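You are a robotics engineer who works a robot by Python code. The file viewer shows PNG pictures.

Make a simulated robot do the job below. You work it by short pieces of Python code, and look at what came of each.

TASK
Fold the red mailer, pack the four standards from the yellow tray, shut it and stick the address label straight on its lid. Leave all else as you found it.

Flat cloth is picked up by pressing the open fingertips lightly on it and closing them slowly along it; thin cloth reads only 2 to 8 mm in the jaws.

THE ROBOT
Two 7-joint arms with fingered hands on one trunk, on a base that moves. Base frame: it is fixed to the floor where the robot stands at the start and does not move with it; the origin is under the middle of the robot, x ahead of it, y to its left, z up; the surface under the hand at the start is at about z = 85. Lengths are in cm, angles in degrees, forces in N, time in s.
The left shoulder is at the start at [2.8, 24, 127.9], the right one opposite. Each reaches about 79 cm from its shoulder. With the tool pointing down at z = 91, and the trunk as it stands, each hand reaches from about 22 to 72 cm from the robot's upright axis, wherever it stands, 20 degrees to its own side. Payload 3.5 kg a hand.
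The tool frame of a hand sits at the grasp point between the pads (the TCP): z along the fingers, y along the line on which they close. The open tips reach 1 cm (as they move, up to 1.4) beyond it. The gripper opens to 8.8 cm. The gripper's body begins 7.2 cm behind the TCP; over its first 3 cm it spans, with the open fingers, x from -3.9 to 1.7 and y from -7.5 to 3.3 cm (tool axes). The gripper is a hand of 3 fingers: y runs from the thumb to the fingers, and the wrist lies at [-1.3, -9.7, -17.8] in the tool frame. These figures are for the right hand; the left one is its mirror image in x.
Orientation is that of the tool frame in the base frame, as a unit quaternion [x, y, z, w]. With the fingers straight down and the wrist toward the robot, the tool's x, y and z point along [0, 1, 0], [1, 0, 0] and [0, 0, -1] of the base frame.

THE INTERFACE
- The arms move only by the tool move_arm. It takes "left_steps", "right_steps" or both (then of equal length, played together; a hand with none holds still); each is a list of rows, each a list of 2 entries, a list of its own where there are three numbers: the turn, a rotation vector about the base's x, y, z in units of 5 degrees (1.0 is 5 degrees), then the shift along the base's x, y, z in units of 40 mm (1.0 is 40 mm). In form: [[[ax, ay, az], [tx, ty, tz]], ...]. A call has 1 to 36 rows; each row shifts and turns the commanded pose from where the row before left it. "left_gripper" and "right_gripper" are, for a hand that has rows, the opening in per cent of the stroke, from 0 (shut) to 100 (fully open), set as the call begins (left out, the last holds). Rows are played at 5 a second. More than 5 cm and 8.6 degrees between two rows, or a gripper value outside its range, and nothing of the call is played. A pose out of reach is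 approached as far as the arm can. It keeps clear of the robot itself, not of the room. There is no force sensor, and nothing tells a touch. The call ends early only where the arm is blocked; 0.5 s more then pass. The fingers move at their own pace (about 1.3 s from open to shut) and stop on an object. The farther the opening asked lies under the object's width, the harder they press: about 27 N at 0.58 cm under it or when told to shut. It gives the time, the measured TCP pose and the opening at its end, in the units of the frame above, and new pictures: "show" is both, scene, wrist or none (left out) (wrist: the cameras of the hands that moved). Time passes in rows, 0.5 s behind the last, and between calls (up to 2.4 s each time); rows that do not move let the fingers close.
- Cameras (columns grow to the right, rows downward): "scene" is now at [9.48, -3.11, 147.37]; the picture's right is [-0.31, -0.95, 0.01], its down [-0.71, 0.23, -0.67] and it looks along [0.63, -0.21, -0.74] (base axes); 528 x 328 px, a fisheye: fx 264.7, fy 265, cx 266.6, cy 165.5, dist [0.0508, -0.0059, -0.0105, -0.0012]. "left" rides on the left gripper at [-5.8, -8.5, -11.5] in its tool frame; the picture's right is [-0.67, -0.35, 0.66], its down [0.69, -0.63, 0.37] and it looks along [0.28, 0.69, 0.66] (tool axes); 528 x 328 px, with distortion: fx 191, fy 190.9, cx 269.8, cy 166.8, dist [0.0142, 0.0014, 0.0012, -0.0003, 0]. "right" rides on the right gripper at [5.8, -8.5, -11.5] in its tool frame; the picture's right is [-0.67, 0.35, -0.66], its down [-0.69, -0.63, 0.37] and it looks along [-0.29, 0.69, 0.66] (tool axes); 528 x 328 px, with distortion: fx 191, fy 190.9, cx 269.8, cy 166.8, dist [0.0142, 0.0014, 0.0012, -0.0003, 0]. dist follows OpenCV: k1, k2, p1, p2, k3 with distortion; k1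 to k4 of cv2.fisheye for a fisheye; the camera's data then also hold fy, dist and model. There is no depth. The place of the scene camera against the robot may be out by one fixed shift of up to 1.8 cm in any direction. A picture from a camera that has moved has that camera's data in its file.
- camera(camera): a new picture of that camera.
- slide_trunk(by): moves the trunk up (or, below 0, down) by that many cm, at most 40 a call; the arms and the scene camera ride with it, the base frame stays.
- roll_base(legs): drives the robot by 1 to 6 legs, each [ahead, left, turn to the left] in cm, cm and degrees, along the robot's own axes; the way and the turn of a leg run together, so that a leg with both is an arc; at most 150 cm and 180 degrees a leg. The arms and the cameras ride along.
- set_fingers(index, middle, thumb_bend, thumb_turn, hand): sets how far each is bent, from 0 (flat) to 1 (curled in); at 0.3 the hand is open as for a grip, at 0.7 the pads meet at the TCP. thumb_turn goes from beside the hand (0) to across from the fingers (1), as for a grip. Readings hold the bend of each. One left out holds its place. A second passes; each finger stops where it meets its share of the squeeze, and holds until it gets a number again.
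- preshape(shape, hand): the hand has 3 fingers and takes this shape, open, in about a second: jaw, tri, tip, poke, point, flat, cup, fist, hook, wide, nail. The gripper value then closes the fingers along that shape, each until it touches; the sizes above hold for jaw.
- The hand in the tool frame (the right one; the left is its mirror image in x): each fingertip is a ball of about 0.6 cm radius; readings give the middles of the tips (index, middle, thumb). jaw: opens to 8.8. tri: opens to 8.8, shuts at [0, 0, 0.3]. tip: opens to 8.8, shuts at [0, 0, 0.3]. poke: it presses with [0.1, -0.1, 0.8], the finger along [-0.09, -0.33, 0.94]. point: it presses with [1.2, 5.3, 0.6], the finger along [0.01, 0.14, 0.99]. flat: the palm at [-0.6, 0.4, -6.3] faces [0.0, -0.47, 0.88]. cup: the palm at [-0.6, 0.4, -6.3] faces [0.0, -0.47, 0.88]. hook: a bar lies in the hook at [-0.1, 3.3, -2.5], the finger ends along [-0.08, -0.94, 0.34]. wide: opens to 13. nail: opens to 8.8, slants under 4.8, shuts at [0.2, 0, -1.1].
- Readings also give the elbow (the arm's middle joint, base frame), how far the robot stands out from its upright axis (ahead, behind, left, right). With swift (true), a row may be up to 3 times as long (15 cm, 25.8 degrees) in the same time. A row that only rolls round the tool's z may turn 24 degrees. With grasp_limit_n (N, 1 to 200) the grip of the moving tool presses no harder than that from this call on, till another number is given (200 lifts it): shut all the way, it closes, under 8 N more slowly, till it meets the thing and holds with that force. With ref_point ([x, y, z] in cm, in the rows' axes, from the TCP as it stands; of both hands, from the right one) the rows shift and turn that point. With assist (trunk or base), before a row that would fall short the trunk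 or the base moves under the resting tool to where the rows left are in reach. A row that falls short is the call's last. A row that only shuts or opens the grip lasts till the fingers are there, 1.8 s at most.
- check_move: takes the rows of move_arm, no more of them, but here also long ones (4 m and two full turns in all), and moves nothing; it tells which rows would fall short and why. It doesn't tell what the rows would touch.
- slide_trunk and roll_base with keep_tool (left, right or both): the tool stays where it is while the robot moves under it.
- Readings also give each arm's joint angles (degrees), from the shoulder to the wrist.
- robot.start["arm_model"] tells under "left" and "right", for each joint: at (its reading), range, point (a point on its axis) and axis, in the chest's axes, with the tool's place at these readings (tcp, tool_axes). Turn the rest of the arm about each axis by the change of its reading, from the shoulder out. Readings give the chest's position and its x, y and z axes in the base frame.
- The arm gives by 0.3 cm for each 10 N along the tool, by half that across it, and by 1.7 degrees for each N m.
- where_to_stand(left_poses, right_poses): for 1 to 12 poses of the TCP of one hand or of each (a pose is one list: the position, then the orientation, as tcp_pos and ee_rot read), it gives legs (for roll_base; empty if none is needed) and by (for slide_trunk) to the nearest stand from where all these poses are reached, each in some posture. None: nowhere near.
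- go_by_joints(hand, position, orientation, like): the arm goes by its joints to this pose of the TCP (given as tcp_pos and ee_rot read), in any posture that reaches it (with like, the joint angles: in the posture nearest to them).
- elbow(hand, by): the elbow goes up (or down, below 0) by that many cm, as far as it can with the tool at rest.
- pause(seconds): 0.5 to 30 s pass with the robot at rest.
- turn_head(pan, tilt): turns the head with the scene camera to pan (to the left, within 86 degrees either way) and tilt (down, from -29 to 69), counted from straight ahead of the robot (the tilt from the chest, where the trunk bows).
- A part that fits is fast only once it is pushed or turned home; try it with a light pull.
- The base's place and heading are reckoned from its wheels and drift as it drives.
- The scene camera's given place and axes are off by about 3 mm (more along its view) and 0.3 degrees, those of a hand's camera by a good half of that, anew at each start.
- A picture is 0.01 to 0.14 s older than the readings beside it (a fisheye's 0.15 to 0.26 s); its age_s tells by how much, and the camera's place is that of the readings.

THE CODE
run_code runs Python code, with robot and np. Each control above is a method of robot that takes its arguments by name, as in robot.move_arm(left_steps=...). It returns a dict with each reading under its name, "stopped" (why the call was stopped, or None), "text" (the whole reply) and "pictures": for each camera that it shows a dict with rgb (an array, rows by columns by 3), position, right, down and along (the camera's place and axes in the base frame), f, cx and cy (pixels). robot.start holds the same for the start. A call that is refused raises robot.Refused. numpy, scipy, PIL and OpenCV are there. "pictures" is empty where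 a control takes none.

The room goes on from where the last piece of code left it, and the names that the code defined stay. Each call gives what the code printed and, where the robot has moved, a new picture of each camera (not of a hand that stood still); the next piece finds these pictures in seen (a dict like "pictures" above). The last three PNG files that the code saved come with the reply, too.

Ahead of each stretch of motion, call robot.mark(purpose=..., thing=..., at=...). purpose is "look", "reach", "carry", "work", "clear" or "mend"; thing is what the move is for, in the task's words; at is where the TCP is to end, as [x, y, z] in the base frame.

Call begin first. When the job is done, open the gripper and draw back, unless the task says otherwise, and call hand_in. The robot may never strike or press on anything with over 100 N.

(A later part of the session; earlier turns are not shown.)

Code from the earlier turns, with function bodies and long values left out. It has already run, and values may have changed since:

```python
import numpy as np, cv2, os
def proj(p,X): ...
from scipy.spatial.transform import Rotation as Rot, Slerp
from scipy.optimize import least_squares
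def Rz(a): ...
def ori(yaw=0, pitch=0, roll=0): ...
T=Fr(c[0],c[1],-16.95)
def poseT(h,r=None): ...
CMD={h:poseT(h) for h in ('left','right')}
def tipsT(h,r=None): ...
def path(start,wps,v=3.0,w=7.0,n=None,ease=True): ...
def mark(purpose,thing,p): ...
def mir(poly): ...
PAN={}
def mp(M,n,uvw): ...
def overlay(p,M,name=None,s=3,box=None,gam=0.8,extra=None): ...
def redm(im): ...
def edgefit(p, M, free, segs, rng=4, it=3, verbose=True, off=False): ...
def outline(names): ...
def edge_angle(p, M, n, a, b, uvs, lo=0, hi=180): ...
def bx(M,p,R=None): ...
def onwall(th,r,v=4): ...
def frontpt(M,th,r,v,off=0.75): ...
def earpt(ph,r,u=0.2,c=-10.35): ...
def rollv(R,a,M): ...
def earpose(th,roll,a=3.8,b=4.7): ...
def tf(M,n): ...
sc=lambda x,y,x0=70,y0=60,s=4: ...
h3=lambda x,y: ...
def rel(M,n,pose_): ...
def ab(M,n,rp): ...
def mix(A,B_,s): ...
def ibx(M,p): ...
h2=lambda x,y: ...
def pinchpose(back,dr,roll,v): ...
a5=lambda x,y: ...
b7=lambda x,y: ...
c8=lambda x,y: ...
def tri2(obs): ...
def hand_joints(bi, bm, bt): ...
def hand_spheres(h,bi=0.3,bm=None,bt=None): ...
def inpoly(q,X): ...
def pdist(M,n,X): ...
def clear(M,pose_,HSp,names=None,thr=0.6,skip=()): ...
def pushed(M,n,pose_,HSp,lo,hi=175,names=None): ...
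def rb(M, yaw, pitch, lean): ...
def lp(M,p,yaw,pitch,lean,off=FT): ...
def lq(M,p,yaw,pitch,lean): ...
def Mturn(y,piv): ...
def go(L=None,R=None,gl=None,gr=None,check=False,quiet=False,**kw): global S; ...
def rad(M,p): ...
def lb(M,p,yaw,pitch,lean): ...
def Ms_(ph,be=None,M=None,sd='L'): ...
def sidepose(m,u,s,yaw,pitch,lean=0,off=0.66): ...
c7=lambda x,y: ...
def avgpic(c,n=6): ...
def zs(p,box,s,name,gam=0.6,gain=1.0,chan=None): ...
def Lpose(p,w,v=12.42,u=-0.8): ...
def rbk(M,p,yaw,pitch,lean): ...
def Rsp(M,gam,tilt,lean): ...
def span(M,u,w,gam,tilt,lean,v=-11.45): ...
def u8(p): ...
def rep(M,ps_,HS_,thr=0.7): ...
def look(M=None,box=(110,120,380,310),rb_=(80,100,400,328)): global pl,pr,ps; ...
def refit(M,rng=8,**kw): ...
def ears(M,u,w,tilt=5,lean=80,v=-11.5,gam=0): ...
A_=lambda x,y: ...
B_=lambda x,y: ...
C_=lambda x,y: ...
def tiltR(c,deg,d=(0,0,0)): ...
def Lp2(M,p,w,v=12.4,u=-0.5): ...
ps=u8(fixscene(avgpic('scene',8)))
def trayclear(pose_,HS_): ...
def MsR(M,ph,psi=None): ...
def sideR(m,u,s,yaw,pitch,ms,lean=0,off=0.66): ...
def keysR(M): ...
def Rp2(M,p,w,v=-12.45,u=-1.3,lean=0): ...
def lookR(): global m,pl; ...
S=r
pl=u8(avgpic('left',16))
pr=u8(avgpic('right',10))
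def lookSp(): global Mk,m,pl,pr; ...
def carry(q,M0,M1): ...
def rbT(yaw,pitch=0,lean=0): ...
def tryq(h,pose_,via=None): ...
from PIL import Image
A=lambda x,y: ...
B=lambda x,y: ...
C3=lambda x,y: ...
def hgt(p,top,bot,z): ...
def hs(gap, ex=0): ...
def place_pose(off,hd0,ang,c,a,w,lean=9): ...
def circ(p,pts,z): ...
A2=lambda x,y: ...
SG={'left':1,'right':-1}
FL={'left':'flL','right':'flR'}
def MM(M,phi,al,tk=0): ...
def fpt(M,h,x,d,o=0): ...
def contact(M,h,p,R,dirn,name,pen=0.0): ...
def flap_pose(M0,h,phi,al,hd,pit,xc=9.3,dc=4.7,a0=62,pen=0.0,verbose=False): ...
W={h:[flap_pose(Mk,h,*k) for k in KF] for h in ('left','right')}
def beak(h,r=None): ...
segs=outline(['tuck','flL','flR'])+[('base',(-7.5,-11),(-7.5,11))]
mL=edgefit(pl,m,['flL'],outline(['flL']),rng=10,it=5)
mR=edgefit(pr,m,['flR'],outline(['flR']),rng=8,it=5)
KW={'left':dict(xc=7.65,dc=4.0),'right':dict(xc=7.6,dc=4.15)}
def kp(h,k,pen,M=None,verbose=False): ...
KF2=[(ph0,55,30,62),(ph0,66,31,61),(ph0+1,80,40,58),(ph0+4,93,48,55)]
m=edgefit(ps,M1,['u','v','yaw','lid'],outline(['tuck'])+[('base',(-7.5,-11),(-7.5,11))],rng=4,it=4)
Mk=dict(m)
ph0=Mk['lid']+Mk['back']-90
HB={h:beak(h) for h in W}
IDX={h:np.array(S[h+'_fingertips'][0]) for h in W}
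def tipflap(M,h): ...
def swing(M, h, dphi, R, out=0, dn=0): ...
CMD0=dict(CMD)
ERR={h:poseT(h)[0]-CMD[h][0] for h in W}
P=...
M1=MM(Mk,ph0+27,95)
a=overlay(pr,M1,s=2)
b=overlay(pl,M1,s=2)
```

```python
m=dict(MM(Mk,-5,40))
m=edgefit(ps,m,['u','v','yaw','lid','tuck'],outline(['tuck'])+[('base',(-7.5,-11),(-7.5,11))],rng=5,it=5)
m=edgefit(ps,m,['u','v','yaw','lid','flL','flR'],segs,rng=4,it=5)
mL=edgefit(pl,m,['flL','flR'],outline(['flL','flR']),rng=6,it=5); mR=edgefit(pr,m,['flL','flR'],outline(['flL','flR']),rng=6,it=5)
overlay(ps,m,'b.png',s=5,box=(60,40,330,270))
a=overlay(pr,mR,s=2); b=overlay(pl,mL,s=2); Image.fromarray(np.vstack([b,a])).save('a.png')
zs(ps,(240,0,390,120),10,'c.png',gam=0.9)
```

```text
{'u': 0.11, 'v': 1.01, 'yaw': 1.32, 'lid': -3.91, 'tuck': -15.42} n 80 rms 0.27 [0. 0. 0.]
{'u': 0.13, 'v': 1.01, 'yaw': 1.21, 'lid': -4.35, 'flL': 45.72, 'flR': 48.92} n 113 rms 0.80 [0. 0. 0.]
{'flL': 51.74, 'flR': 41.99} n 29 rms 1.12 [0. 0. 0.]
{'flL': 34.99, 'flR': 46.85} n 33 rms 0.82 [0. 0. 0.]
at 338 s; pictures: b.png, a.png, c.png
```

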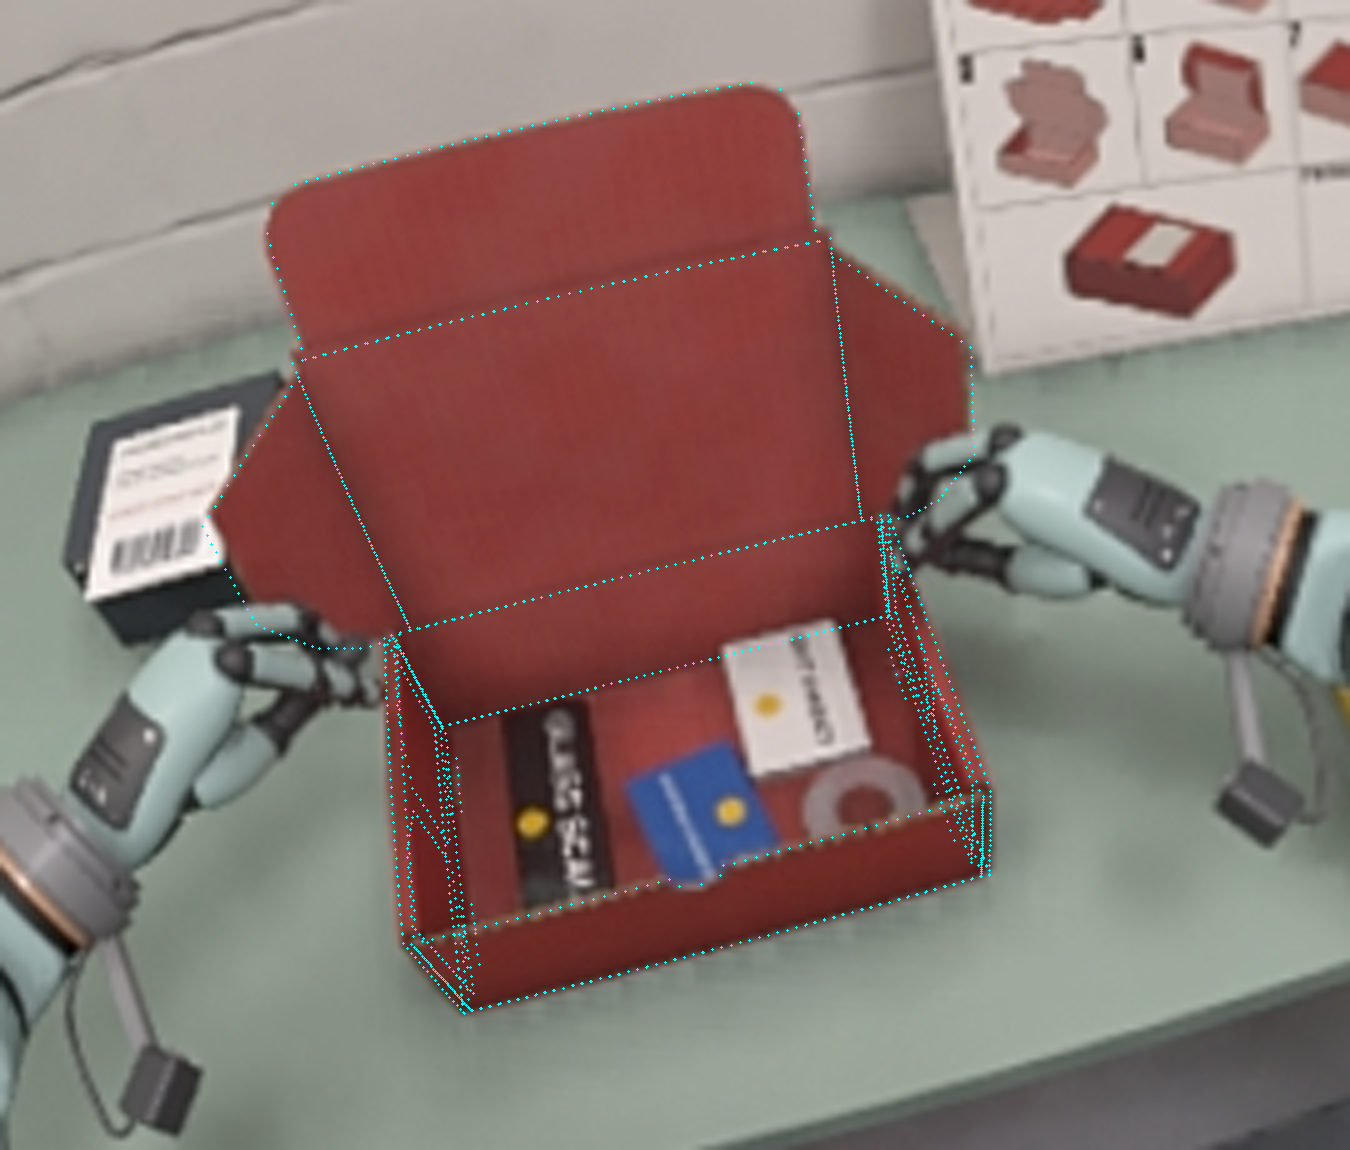

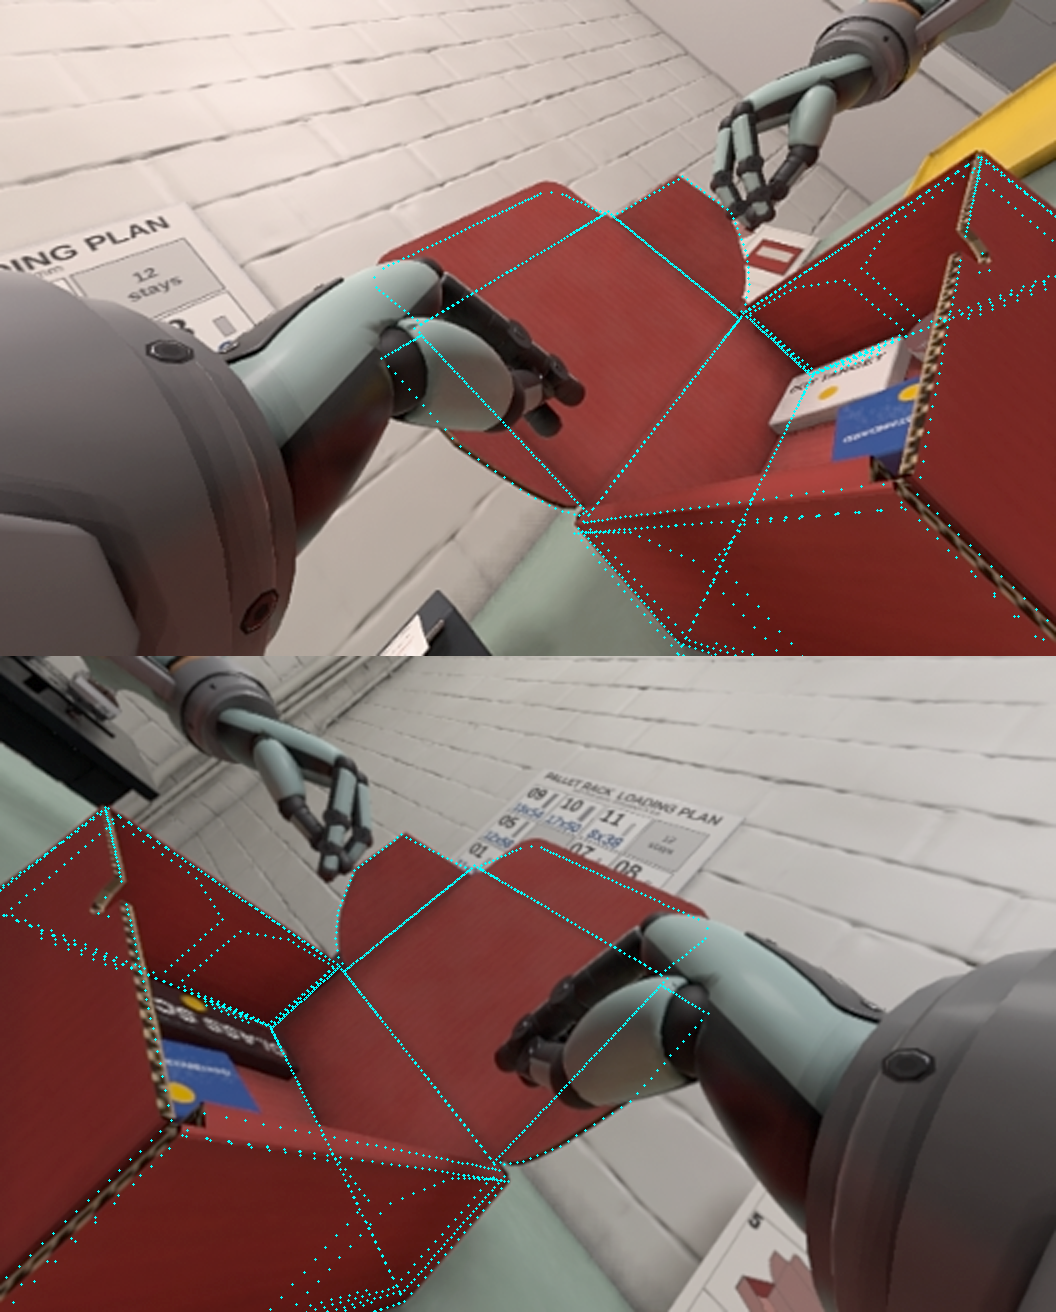

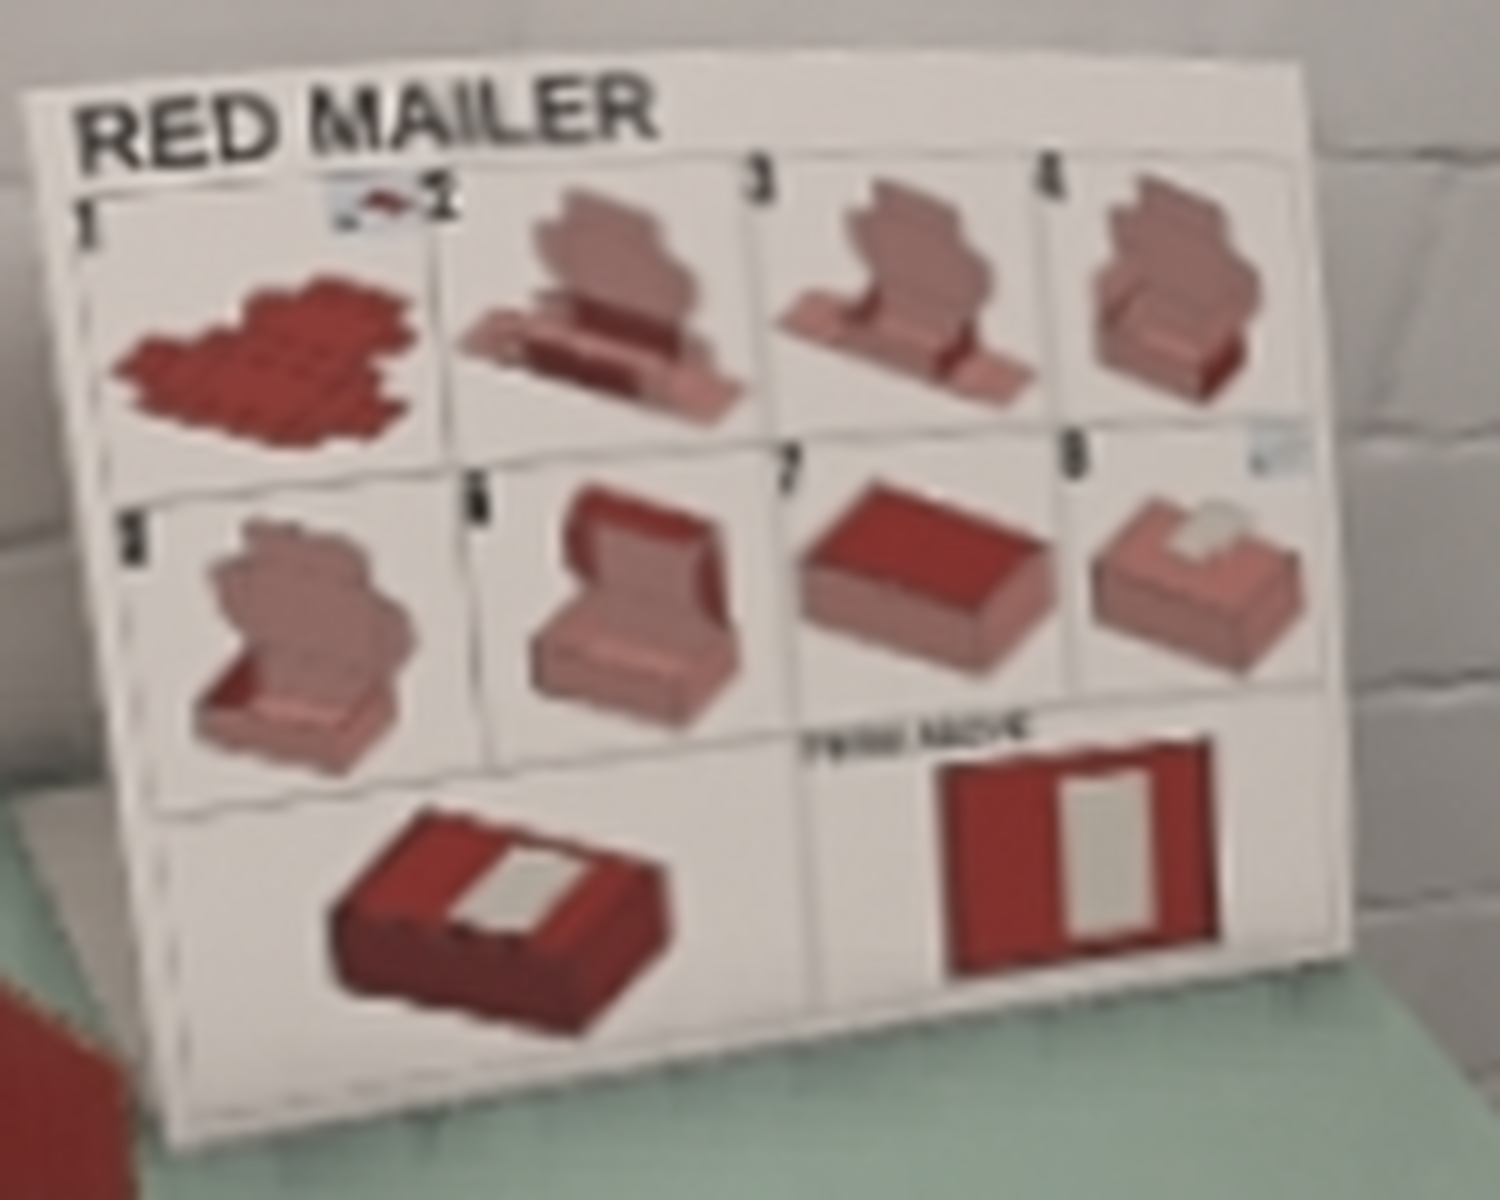

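```python
def mfit(pics,M,free,segs,rng=4,it=4,verbose=True,prior=None):
    m=dict(M); GG=[cv2.GaussianBlur(redm(p['rgb']),(0,0),0.7) for p in pics]
    for _ in range(it):
        O=[]
        for ip,(p,G) in enumerate(zip(pics,GG)):
            for n,a,b in segs:
                a=np.array(a,float);b=np.array(b,float); c=PAN[n]['poly'][:,:2].mean(0); Rf,tt=tf(m,n)
                pj=lambda q:proj(p,T.w(Rf@np.r_[q,0]+tt))
                for t in np.linspace(0.1,0.9,max(2,int(np.linalg.norm(b-a)*1.5))):
                    q=a+(b-a)*t; uv=pj(q); u2=pj(q+(b-a)*0.01)
                    if not(5<uv[0]<522 and 5<uv[1]<322): continue
                    tn=(u2-uv)/np.linalg.norm(u2-uv); nn=np.array([tn[1],-tn[0]])
                    if (pj(q+(c-q)*0.05)-uv)@nn>0: nn=-nn
                    ss=np.arange(-rng,rng+.01,0.25); xy=(uv+ss[:,None]*nn).astype(np.float32)
                    g=cv2.remap(G,xy[None,:,0].copy(),xy[None,:,1].copy(),cv2.INTER_LINEAR)[0]
                    if g[:3].mean()<0.6 or g[-3:].mean()>0.25: continue
                    k=np.argmax(g<0.5); O.append((ip,n,np.r_[q,0],uv+nn*(ss[k]-0.25*(0.5-g[k])/(g[k-1]-g[k]+1e-9)),nn))
        IP=np.array([o[0] for o in O]); UV=np.array([o[3] for o in O]); NN=np.array([o[4] for o in O])
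        def f(x):
            mm=dict(m); mm.update(zip(free,x)); TF={n:tf(mm,n) for n in set(o[1] for o in O)}
            X=T.w(np.array([TF[o[1]][0]@o[2]+TF[o[1]][1] for o in O])); e=np.zeros(len(O))
            for ip,p in enumerate(pics):
                k=IP==ip
                if k.any(): e[k]=((proj(p,X[k])-UV[k])*NN[k]).sum(1)*(1 if p['model']=='fisheye' else 0.6)
            return np.r_[e,[(xx-M[kk])*0.02 for kk,xx in zip(free,x)]]
        r=least_squares(f,[m[k] for k in free],loss='soft_l1',f_scale=0.5); m.update(zip(free,map(float,r.x)))
    if verbose: print({k:round(m[k],2) for k in free},'n',np.bincount(IP),'rms %.2f'%np.sqrt((r.fun**2).mean()))
    return m
m=mfit([ps,pr,pl],dict(m,lid=-6.5,tuck=0,flL=45,flR=46),['u','v','yaw','lid','tuck','flL','flR'],segs)
a=overlay(pr,m,s=2); b=overlay(pl,m,s=2); Image.fromarray(np.vstack([b,a])).save('a.png')
Mk=dict(m)
HO=hand_spheres('right',0.5); HC=hand_spheres('right',0.69)
def tuck_pose(M,th,rho=40,s=2.3,v=-6.0,tau=None,back=0):
    Mt=dict(M); 
    if tau is not None: Mt['tuck']=tau
    R=Rz(M['yaw'])@ori(0,th,rho); p=mp(Mt,'tuck',(29.15+s,v))-R@np.array([0,0,0.3+back])
    return p,R,Mt
ph0=Mk['lid']+Mk['back']-90
for th,tau,bk in [(ph0+6,0,7.5),(ph0+6,0,4),(ph0+6,0,0)]:
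    p,R,Mt=tuck_pose(Mk,th,tau=tau,back=bk); print(th,ibx(Mk,p).round(1),clear(Mt,(p,R),HO,thr=1.5))
via=[(bx(Mk,(0,-14,22)),rb(Mk,35,35,0)),tuck_pose(Mk,ph0+6,back=7.5)[:2]]
for th,tau in [(0,0),(15,3),(40,22),(65,47),(92,75),(100,83)]:
    p,R,Mt=tuck_pose(Mk,th,tau=tau); print(th,ibx(Mk,p).round(1),clear(Mt,(p,R),HC,thr=2.5),tryq('right',(p,R),via=via)); via.append((p,R))
```

```text
{'u': 0.18, 'v': 1.09, 'yaw': 0.62, 'lid': -6.27, 'tuck': 0.61, 'flL': 47.44, 'flR': 46.97} n [115  72  58] rms 0.60
-1.1307042782789978 [  9.8 -11.   30. ] []
-1.1307042782789978 [ 9.8 -8.8 27.3] []
-1.1307042782789978 [ 9.7 -6.2 24.2] ['tuck/indexP 1.33']
0 [ 9.7 -6.2 24.2] ['lid/middleD 1.33', 'tuck/indexD -0.05'] (array([ 57.,  31., -18., 104.,  80., -97.,  92.]), 0.0, array([-15., -33.,  19.]), array([  0., -18.,  37.]))
15 [ 9.5 -6.2 24.2] ['lid/thumbD 1.52', 'tuck/indexM -0.36'] (array([ 49.,  29., -17., 112.,  64., -86.,  83.]), 0.0, array([-17., -34.,  15.]), array([ -3., -18.,  34.]))
40 [ 8.7 -6.2 24.1] ['lid/thumbD 1.40', 'tuck/indexP -0.65'] (array([ 37.,  26., -18., 120.,  37., -58.,  64.]), 0.0, array([-23., -34.,  10.]), array([ -7., -18.,  28.]))
65 [ 7.7 -6.2 23.6] ['lid/thumbD 1.37', 'tuck/indexP -0.65'] (array([ 26.,  23., -20., 117.,  11., -21.,  46.]), 0.0, array([-28., -33.,   7.]), array([ -8., -18.,  20.]))
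92 [ 7.1 -6.2 22.6] ['lid/thumbD 1.37', 'tuck/indexP -0.58', 'flR/flange 2.21'] (array([ 22.,  17., -19., 102.,  -9.,  24.,  24.]), 0.0, array([-30., -31.,   5.]), array([ -5., -18.,  12.]))
100 [ 7.  -6.2 22.2] ['front/cam 2.24', 'lid/thumbD 1.32', 'tuck/indexP -0.58', 'efR/wrist 2.06', 'sideR/wrist 1.57', 'spR/wrist 1.61', 'inR/cam 1.75', 'flR/flange 1.23'] (array([ 24.,  16., -19.,  96., -14.,  37.,  16.]), 0.0, array([-29., -30.,   5.]), array([ -4., -18.,  10.]))
at 338 s; pictures: a.png
```

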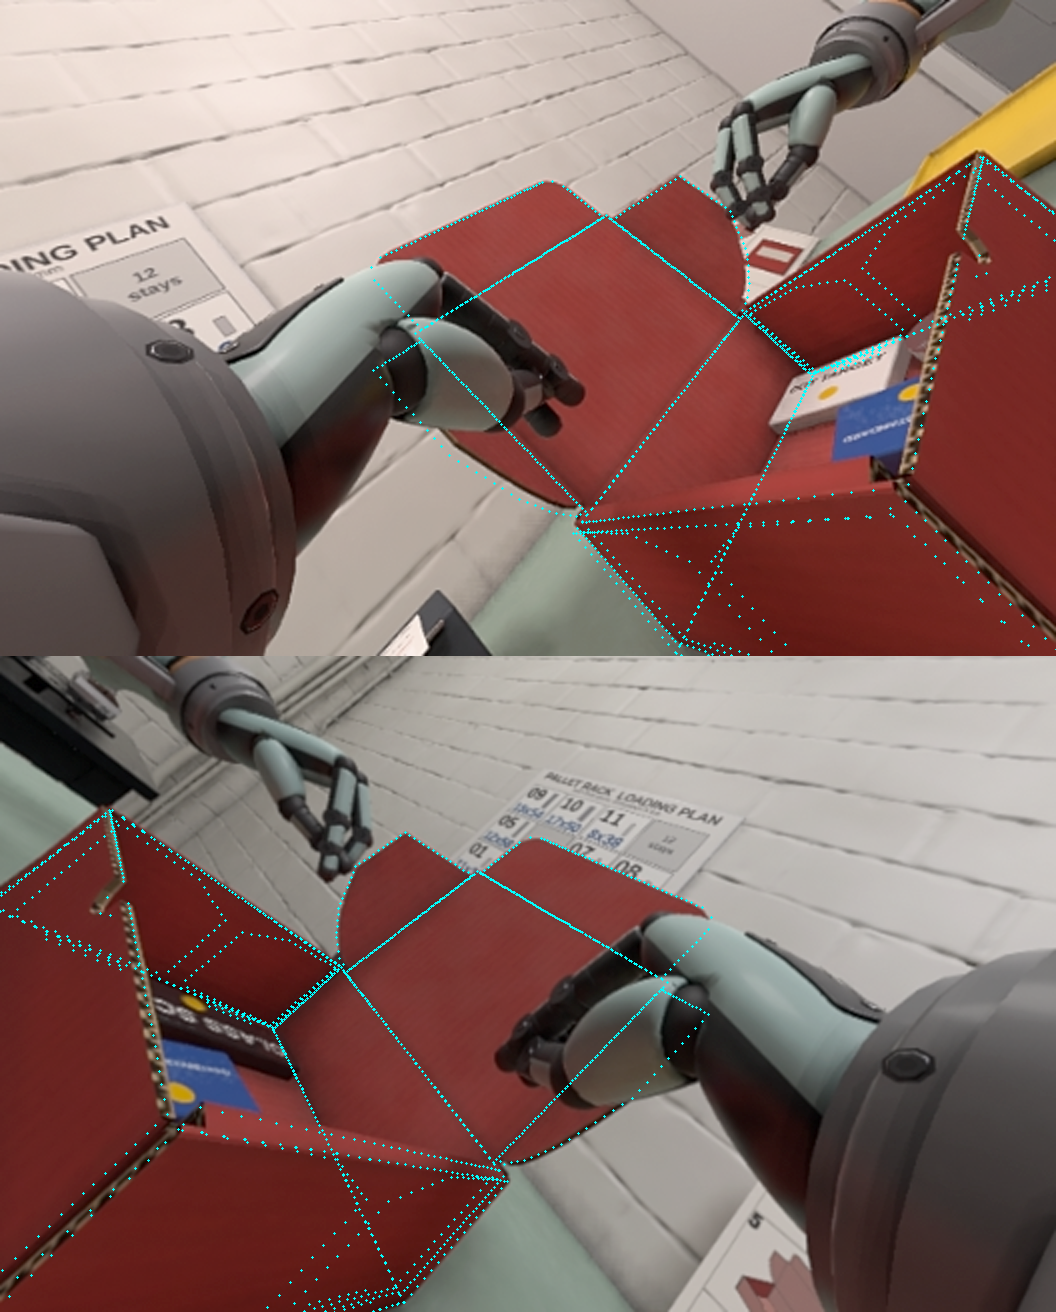

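```python
Mk['yaw']=1.0; Mk['v']=1.05
g=tuck_pose(Mk,0)[:2]
PR=path(CMD['right'],[(bx(Mk,(-0.5,-12.5,19)),rb(Mk,40,42,0)),(bx(Mk,(3,-13.5,28)),Rz(1)@ori(10,15,35)),tuck_pose(Mk,1,back=8.0)[:2],tuck_pose(Mk,0,back=4)[:2],g],v=2.8,w=7)
print(len(PR))
for q in PR: print(ibx(Mk,q[0]).round(1),clear(Mk,q,HO,thr=1.3))
HB['left']=beak('left'); IDX['left']=np.array(S['left_fingertips'][0]); print(S['left_fingertips'])
Rl=rb(Mk,-58,52,0); wl=(fpt(Mk,'left',9.5,4.9,2.6)-Rl@IDX['left'],Rl)
PL=path(CMD['left'],[(bx(Mk,(1.3,16,14.5)),rb(Mk,-52,52,0)),(bx(Mk,(4,18,16.3)),Rl),wl],n=len(PR))
print([clear(Mk,q,HB['left'],thr=1.3) for q in PL],ibx(Mk,wl[0]))
fold=[tuck_pose(Mk,th,tau=tau)[:2] for th,tau in [(15,4),(40,27),(65,52),(94,81)]]
go(L=PL,R=PR+path(g,fold,n=15),check=True)
```

```text
17
[  0.6 -11.5  13.6] []
[  0.1 -11.8  15.3] []
[ -0.3 -12.2  17.1] []
[ -0.5 -12.5  18.8] []
[ -0.4 -12.7  20.5] []
[ -0.2 -12.9  22.2] []
[  0.3 -13.1  23.8] []
[  1.1 -13.3  25.4] []
[  2.  -13.4  26.8] []
[  3.1 -13.5  28.1] []
[  5.9 -13.   29.3] []
[  8.9 -12.   30.2] []
[  9.6 -10.9  30.1] []
[ 9.7 -9.4 28.2] []
[ 9.7 -8.2 26.6] []
[ 9.7 -7.2 25.4] []
[ 9.7 -6.2 24.2] ['tuck/indexP 1.30']
[[-0.59, 0.08, 0.28], [0.94, -0.32, 0.08], [0.1, 1.14, -0.25]]
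[[], [], [], [], [], [], [], [], [], [], [], [], [], [], [], [], []] [ 7.31 16.17 17.03]
left 32 rows; max step 1.2 cm 1.7 deg
right 32 rows; max step 3.3 cm 8.4 deg
every row is in reach
left fingertips at the last pose, as now bent (base frame): [[64.4, -17.5, 101.9], [65.7, -17.0, 101.8], [65.2, -18.1, 103.5]]
right fingertips at the last pose, as now bent (base frame): [[58.3, -38.6, 107.2], [58.9, -39.9, 107.7], [58.3, -39.3, 107.8]]
at 340 s; pictures: scene
```

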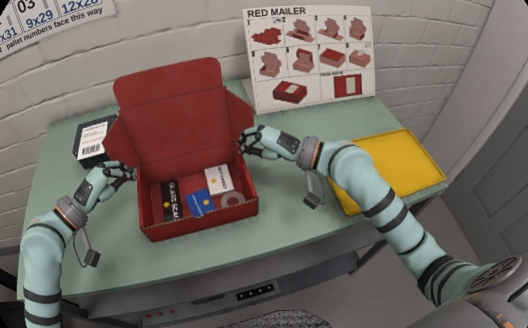

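```python
PR=path(CMD['right'],[(bx(Mk,(-0.5,-12.5,19)),rb(Mk,40,42,0)),(bx(Mk,(3,-13.5,28)),Rz(1)@ori(10,15,35)),tuck_pose(Mk,1,back=8.0)[:2],tuck_pose(Mk,0,back=4)[:2],g],v=2.4,w=7,n=18)
print([x for x in [clear(Mk,q,HO,thr=1.0) for q in PR] if x])
PL=path(CMD['left'],[(bx(Mk,(1.3,16,14.5)),rb(Mk,-52,52,0)),(bx(Mk,(4,18,16.3)),Rl),wl],n=14)
mark('mend','tuck flap of the mailer lid',g[0])
r=go(L=PL,R=PR,gr=32)
look(); overlay(ps,Mk,'b.png',s=5,box=(60,20,330,250))
a=overlay(pr,Mk,s=2); b=overlay(pl,Mk,s=2); Image.fromarray(np.vstack([b,a])).save('a.png')
```

```text
[]
t 344.8 stopped: None
left tcp [ 7.04 17.33 17.38] err [-0.16 -0.01  0.35] ang 0.5 gap 0.0 q [ 25.  38.  -3. 103. 117. -53. -38.]
    tips [[6.67, 17.06, 17.01], [7.54, 18.22, 17.08], [7.39, 17.01, 18.66]] bend [0.72, 0.75, 0.72, 1.0]
right tcp [ 9.84 -5.06 24.33] err [-0.12 -0.08  0.11] ang 0.5 gap 3.97 q [ 58.  34. -20. 105.  81. -94.  93.]
    tips [[12.64, -4.42, 24.43], [12.52, -5.5, 23.39], [7.17, -4.86, 24.05]] bend [0.51, 0.51, 0.53, 1.0]
at 345 s; pictures: scene, right, left, b.png, a.png
```

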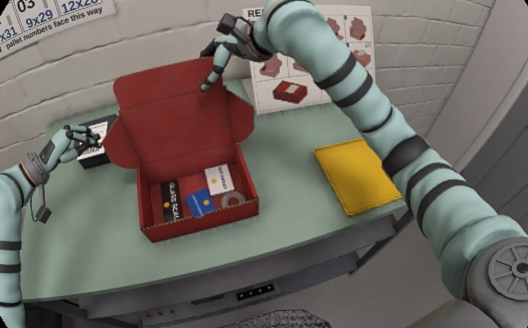

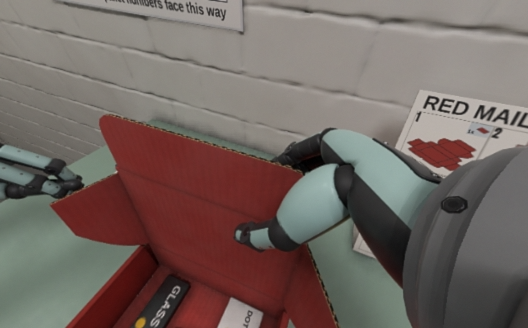

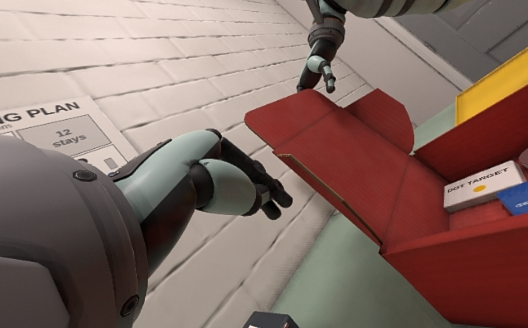

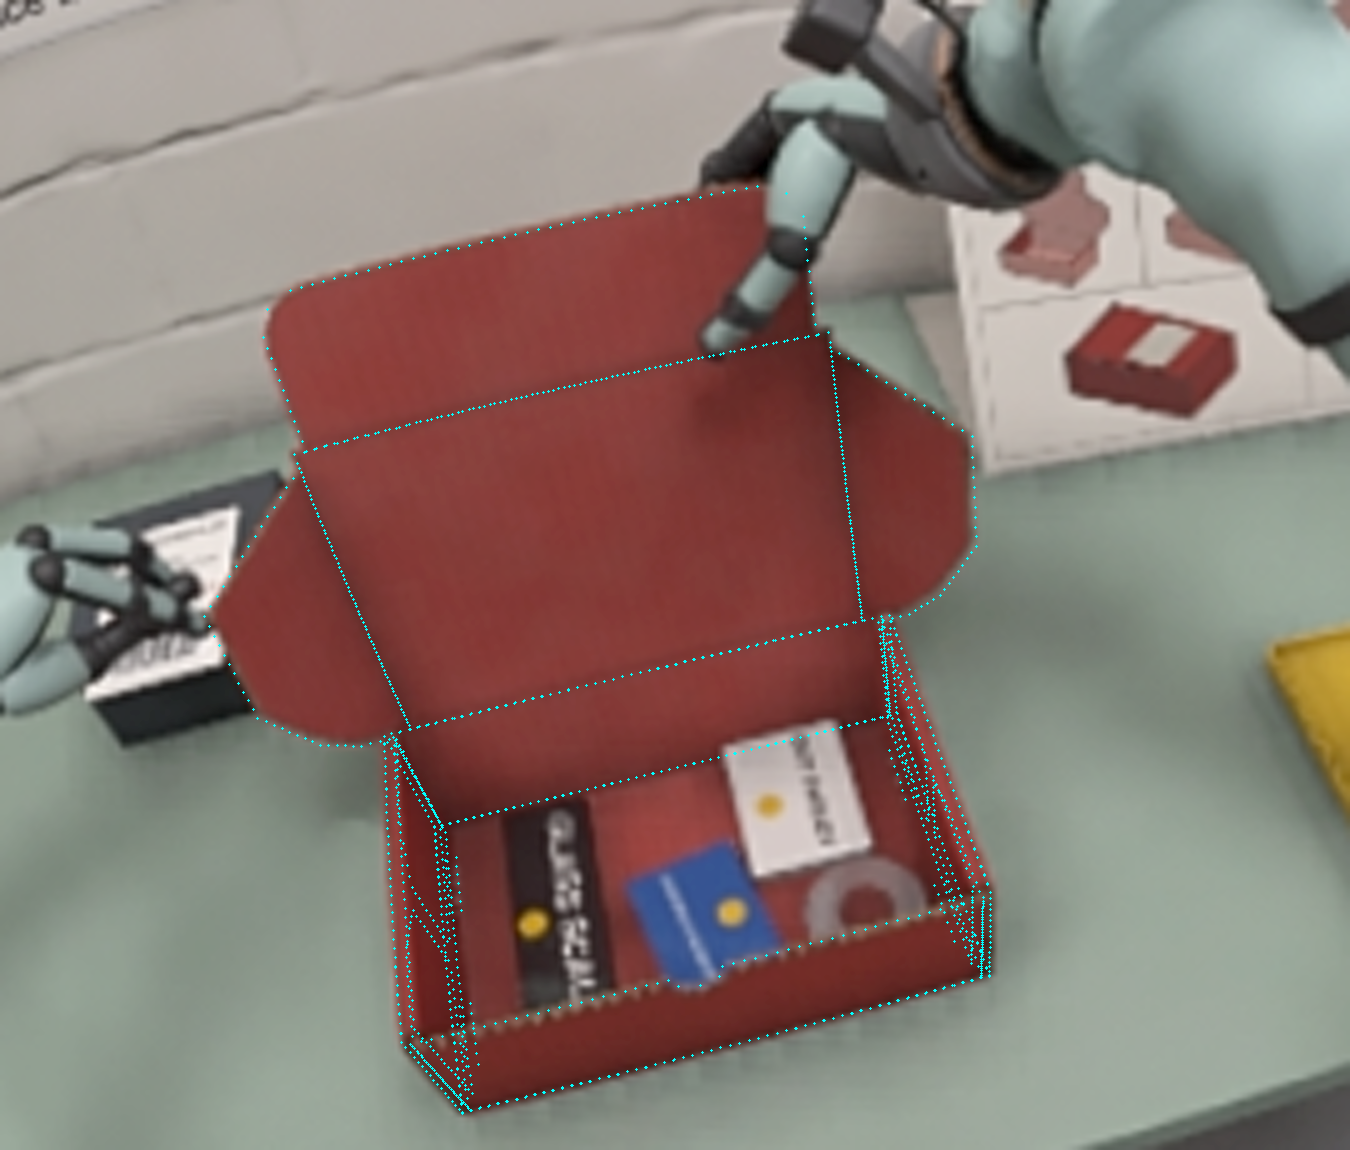

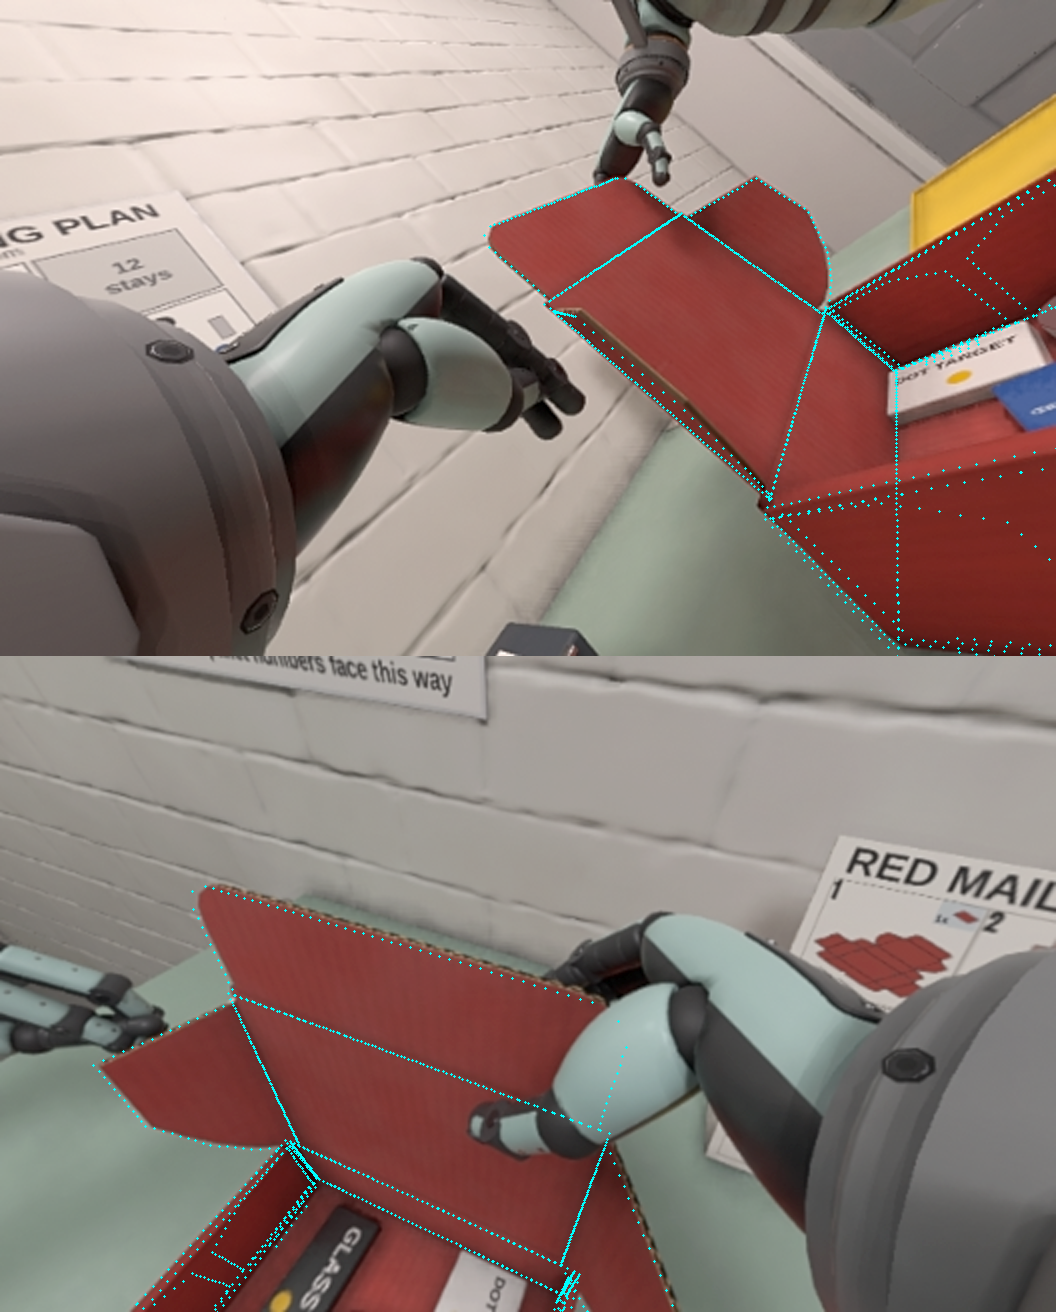

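```python
mark('work','crease the tuck flap of the mailer lid',fold[-1][0])
r=go(R=[CMD['right']]*3,gr=0,grasp_limit_n=200,quiet=True); print(r['right_finger_gap'],r['right_fingertips'])
r=go(R=path(CMD['right'],fold[:2],n=7))
print(r['right_fingertips'])
look(); M1=dict(Mk,tuck=28)
m=mfit([ps,pr,pl],M1,['u','v','yaw','lid','tuck','flL','flR'],segs,rng=6)
overlay(ps,m,'b.png',s=5,box=(60,20,330,250))
a=overlay(pr,m,s=2); b=overlay(pl,m,s=2); Image.fromarray(np.vstack([b,a])).save('a.png')
```

```text
0.0 [[0.55, 0.44, 0.23], [-0.84, 0.32, 0.3], [-0.04, -0.53, 0.16]]
t 350.9 stopped: None
left tcp [ 7.05 17.31 17.37] err [-0.16 -0.03  0.34] ang 0.5 gap 0.0 q [ 25.  38.  -3. 103. 117. -53. -38.]
    tips [[6.7, 17.28, 17.1], [7.41, 18.23, 16.96], [7.43, 16.99, 18.61]] bend [0.72, 0.75, 0.72, 1.0]
right tcp [ 8.7  -5.06 24.28] err [-0.07 -0.06  0.23] ang 0.5 gap 0.0 q [ 37.  28. -19. 120.  38. -58.  66.]
    tips [[9.03, -4.52, 24.68], [9.42, -5.59, 23.9], [8.33, -4.77, 24.01]] bend [0.7, 0.71, 0.69, 1.0]
[[0.46, 0.52, 0.27], [-0.9, 0.3, 0.22], [0.24, -0.46, 0.17]]
{'u': 1.73, 'v': 1.23, 'yaw': -0.28, 'lid': 1.23, 'tuck': 15.93, 'flL': 45.11, 'flR': 49.07} n [117  60  92] rms 0.70
at 351 s; pictures: scene, right, b.png, a.png
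```

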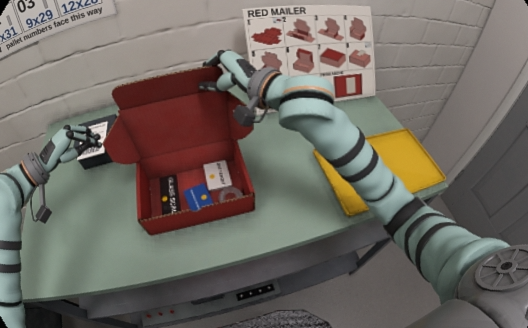

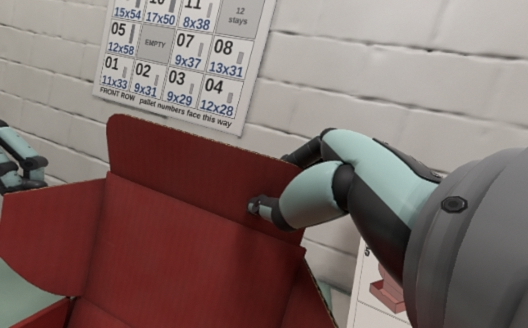

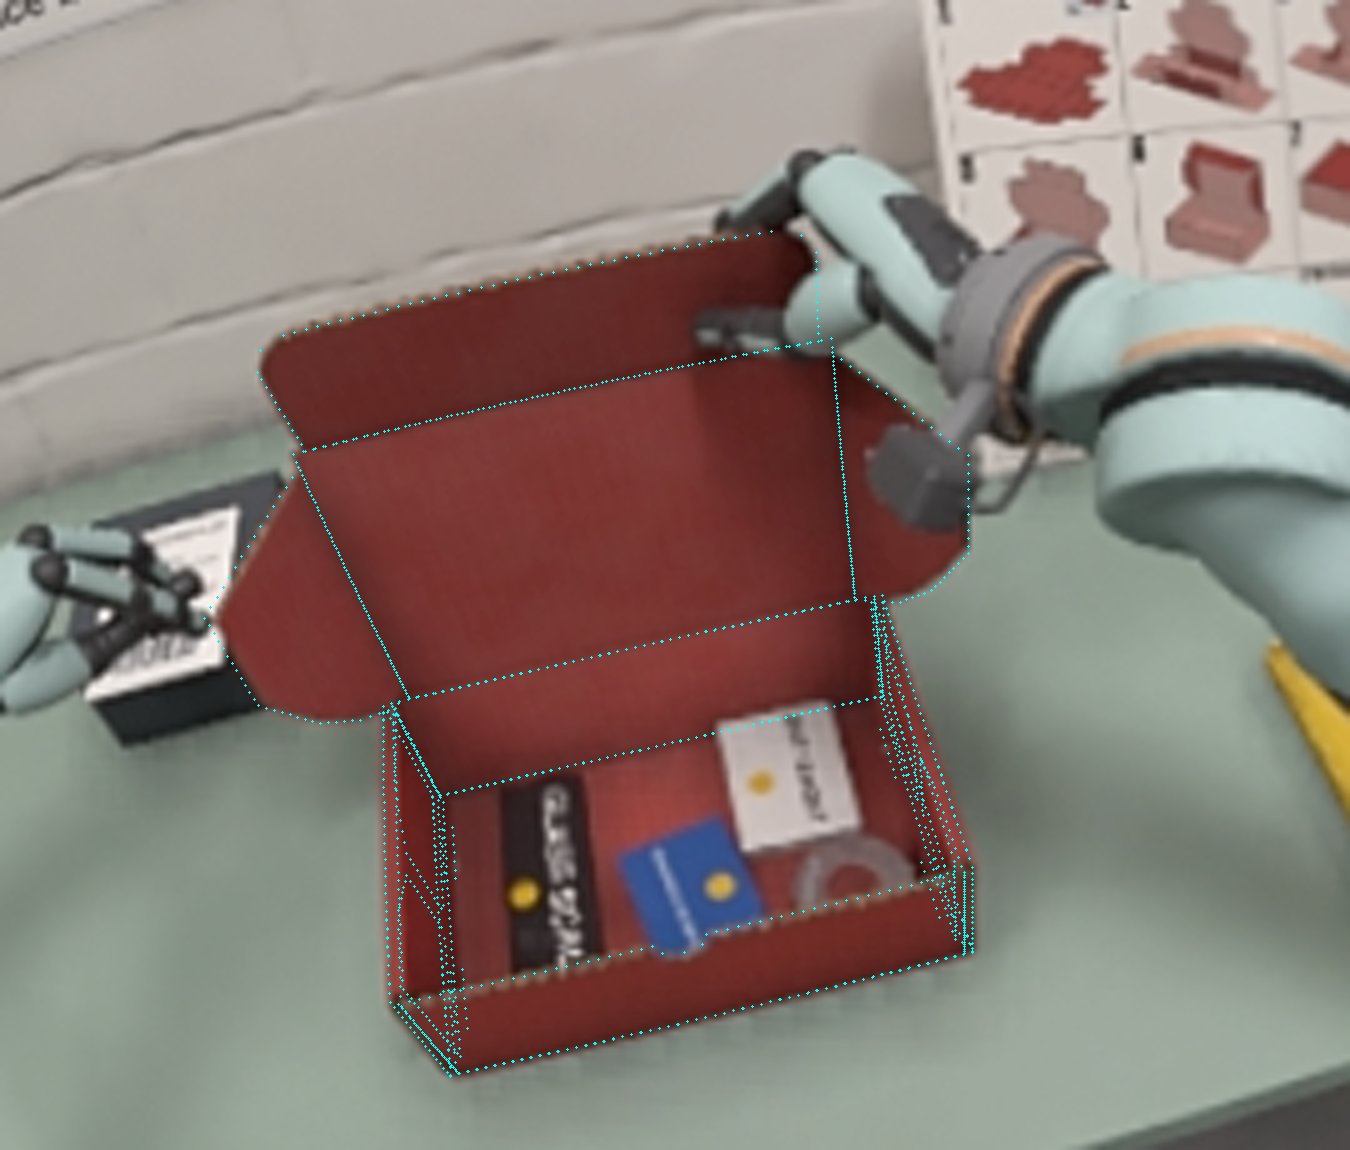

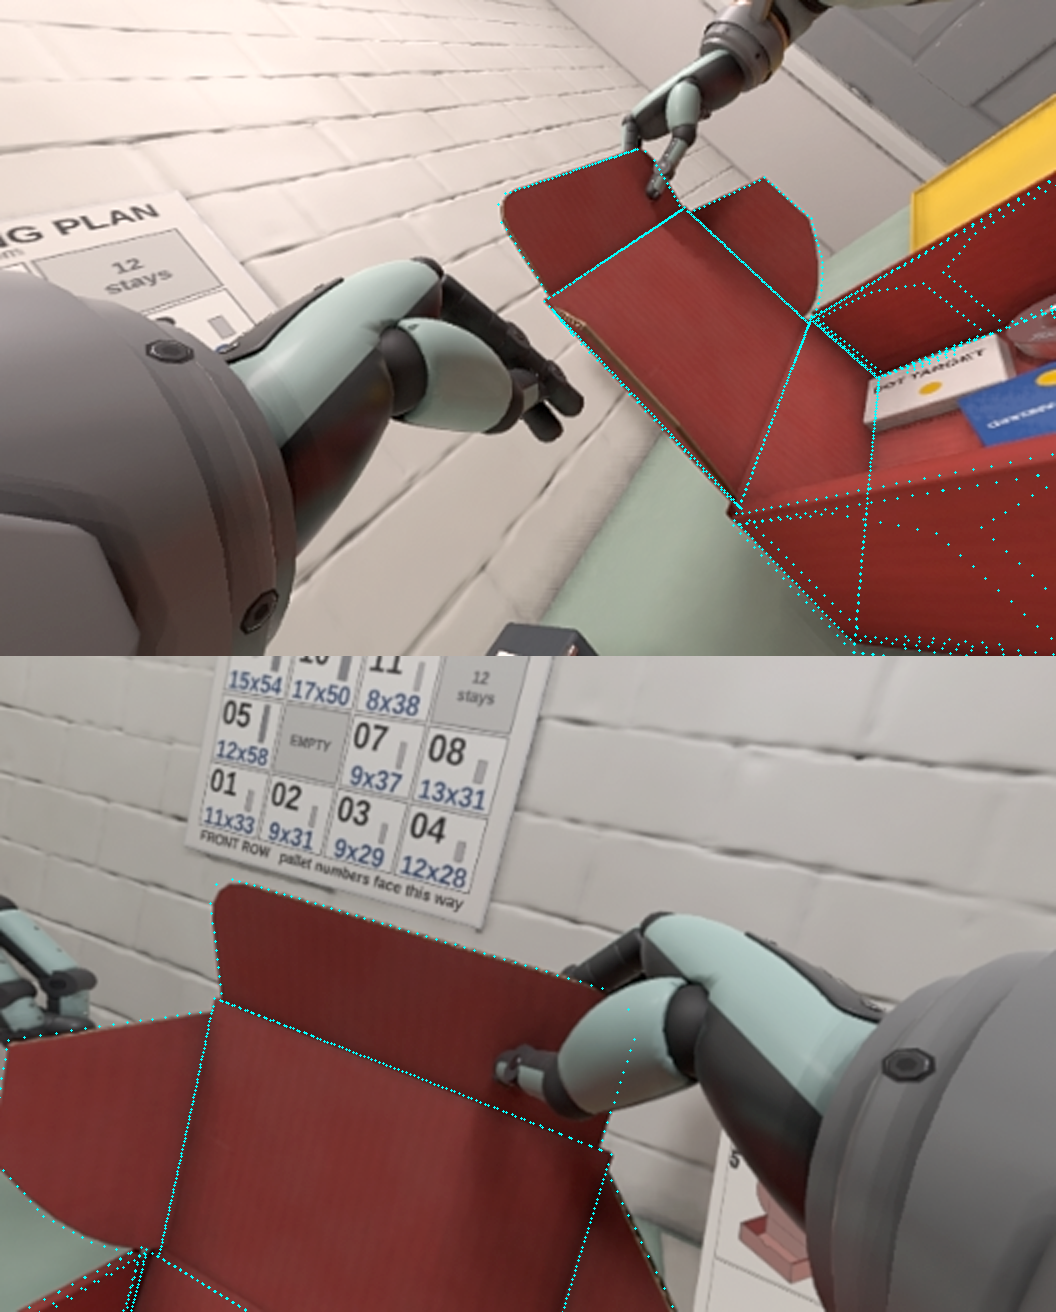

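```python
Mk=dict(m)
def tiptuck(M,h='right'):
    Rf,t=tf(M,'tuck'); L=(tipsT(h)-t)@Rf; return np.c_[L[:,0]-29.15,L[:,1],-L[:,2]].round(2)
print(tiptuck(Mk))
tp,tR=poseT('right'); Rf,t=tf(Mk,'tuck'); gl_=(tp+tR@np.array([0,0,0.25])-t)@Rf; print(gl_-[29.15,0,0])
ERR['right']=tp-CMD['right'][0]
def tk(th,tau,lid,dn):
    Mt=dict(Mk,tuck=tau,lid=lid); R=Rz(0.3)@ori(0,th,40); p=mp(Mt,'tuck',gl_)-R@np.array([0,0,0.25])-[0,0,dn]
    return p-np.array([-0.08,-0.06,0.15]),R,Mt
KT=[(47,27,0,0.3),(60,45,-1,0.4),(73,68,-1.5,0.5),(83,88,-2,0.6),(88,105,-2,0.7)]
for k in KT:
    p,R,Mt=tk(*k); print(k,ibx(Mk,p).round(2),clear(Mt,(p,R),HC,thr=2.0))
print(ibx(Mk,CMD['right'][0]))
```

```text
[[ 2.8  -5.72  0.63]
 [ 1.93 -6.78  0.79]
 [ 2.35 -5.97 -0.24]]
[ 2.33 -6.09 -0.27]
(47, 27, 0, 0.3) [ 6.98 -6.19 23.71] ['lid/thumbD 0.98', 'tuck/indexP -0.36']
(60, 45, -1, 0.4) [ 6.6  -6.19 23.24] ['lid/middleD 1.07', 'tuck/indexM -0.33']
(73, 68, -1.5, 0.5) [ 6.09 -6.19 22.42] ['lid/middleD 0.87', 'tuck/indexD -0.33']
(83, 88, -2, 0.6) [ 5.92 -6.19 21.54] ['lid/middleD 0.85', 'tuck/middleD -0.49']
(88, 105, -2, 0.7) [ 5.89 -6.19 20.74] ['lid/middleD 0.88', 'tuck/middleD -0.62']
[ 7.08 -6.19 24.05]
at 351 s; pictures: none, as the robot has not moved
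```

```python
r=go(R=path(CMD['right'],[tk(*k)[:2] for k in KT[:3]],n=7))
print(r['right_fingertips'])
look(); M1=tk(*KT[2])[2]
m=mfit([ps,pr,pl],M1,['u','v','yaw','lid','tuck','flL','flR'],segs,rng=7,it=6)
overlay(ps,m,'b.png',s=5,box=(60,20,330,250))
a=overlay(pr,m,s=2); b=overlay(pl,m,s=2); Image.fromarray(np.vstack([b,a])).save('a.png'); print(tiptuck(m))
```

```text
t 355.2 stopped: None
left tcp [ 7.06 17.39 17.34] err [-0.15  0.04  0.31] ang 0.4 gap 0.0 q [ 25.  38.  -3. 103. 117. -53. -38.]
    tips [[6.56, 17.48, 16.97], [7.42, 18.3, 16.92], [7.39, 16.97, 18.88]] bend [0.73, 0.75, 0.73, 1.0]
right tcp [ 7.7  -5.14 23.06] err [-0.09 -0.15  0.64] ang 0.5 gap 0.0 q [ 24.  21. -20. 113.   2.  -7.  41.]
    tips [[7.79, -4.57, 23.77], [8.67, -5.67, 23.21], [7.59, -4.99, 22.76]] bend [0.69, 0.71, 0.7, 1.0]
[[0.51, 0.7, 0.28], [-0.97, 0.42, 0.33], [0.13, -0.32, 0.08]]
{'u': 1.9, 'v': 1.23, 'yaw': -0.17, 'lid': 0.03, 'tuck': 55.62, 'flL': 45.75, 'flR': 49.31} n [97 56 96] rms 0.81
[[ 2.68 -5.79  0.49]
 [ 1.64 -6.88  0.54]
 [ 2.27 -6.2  -0.44]]
at 355 s; pictures: scene, right, b.png, a.png
```

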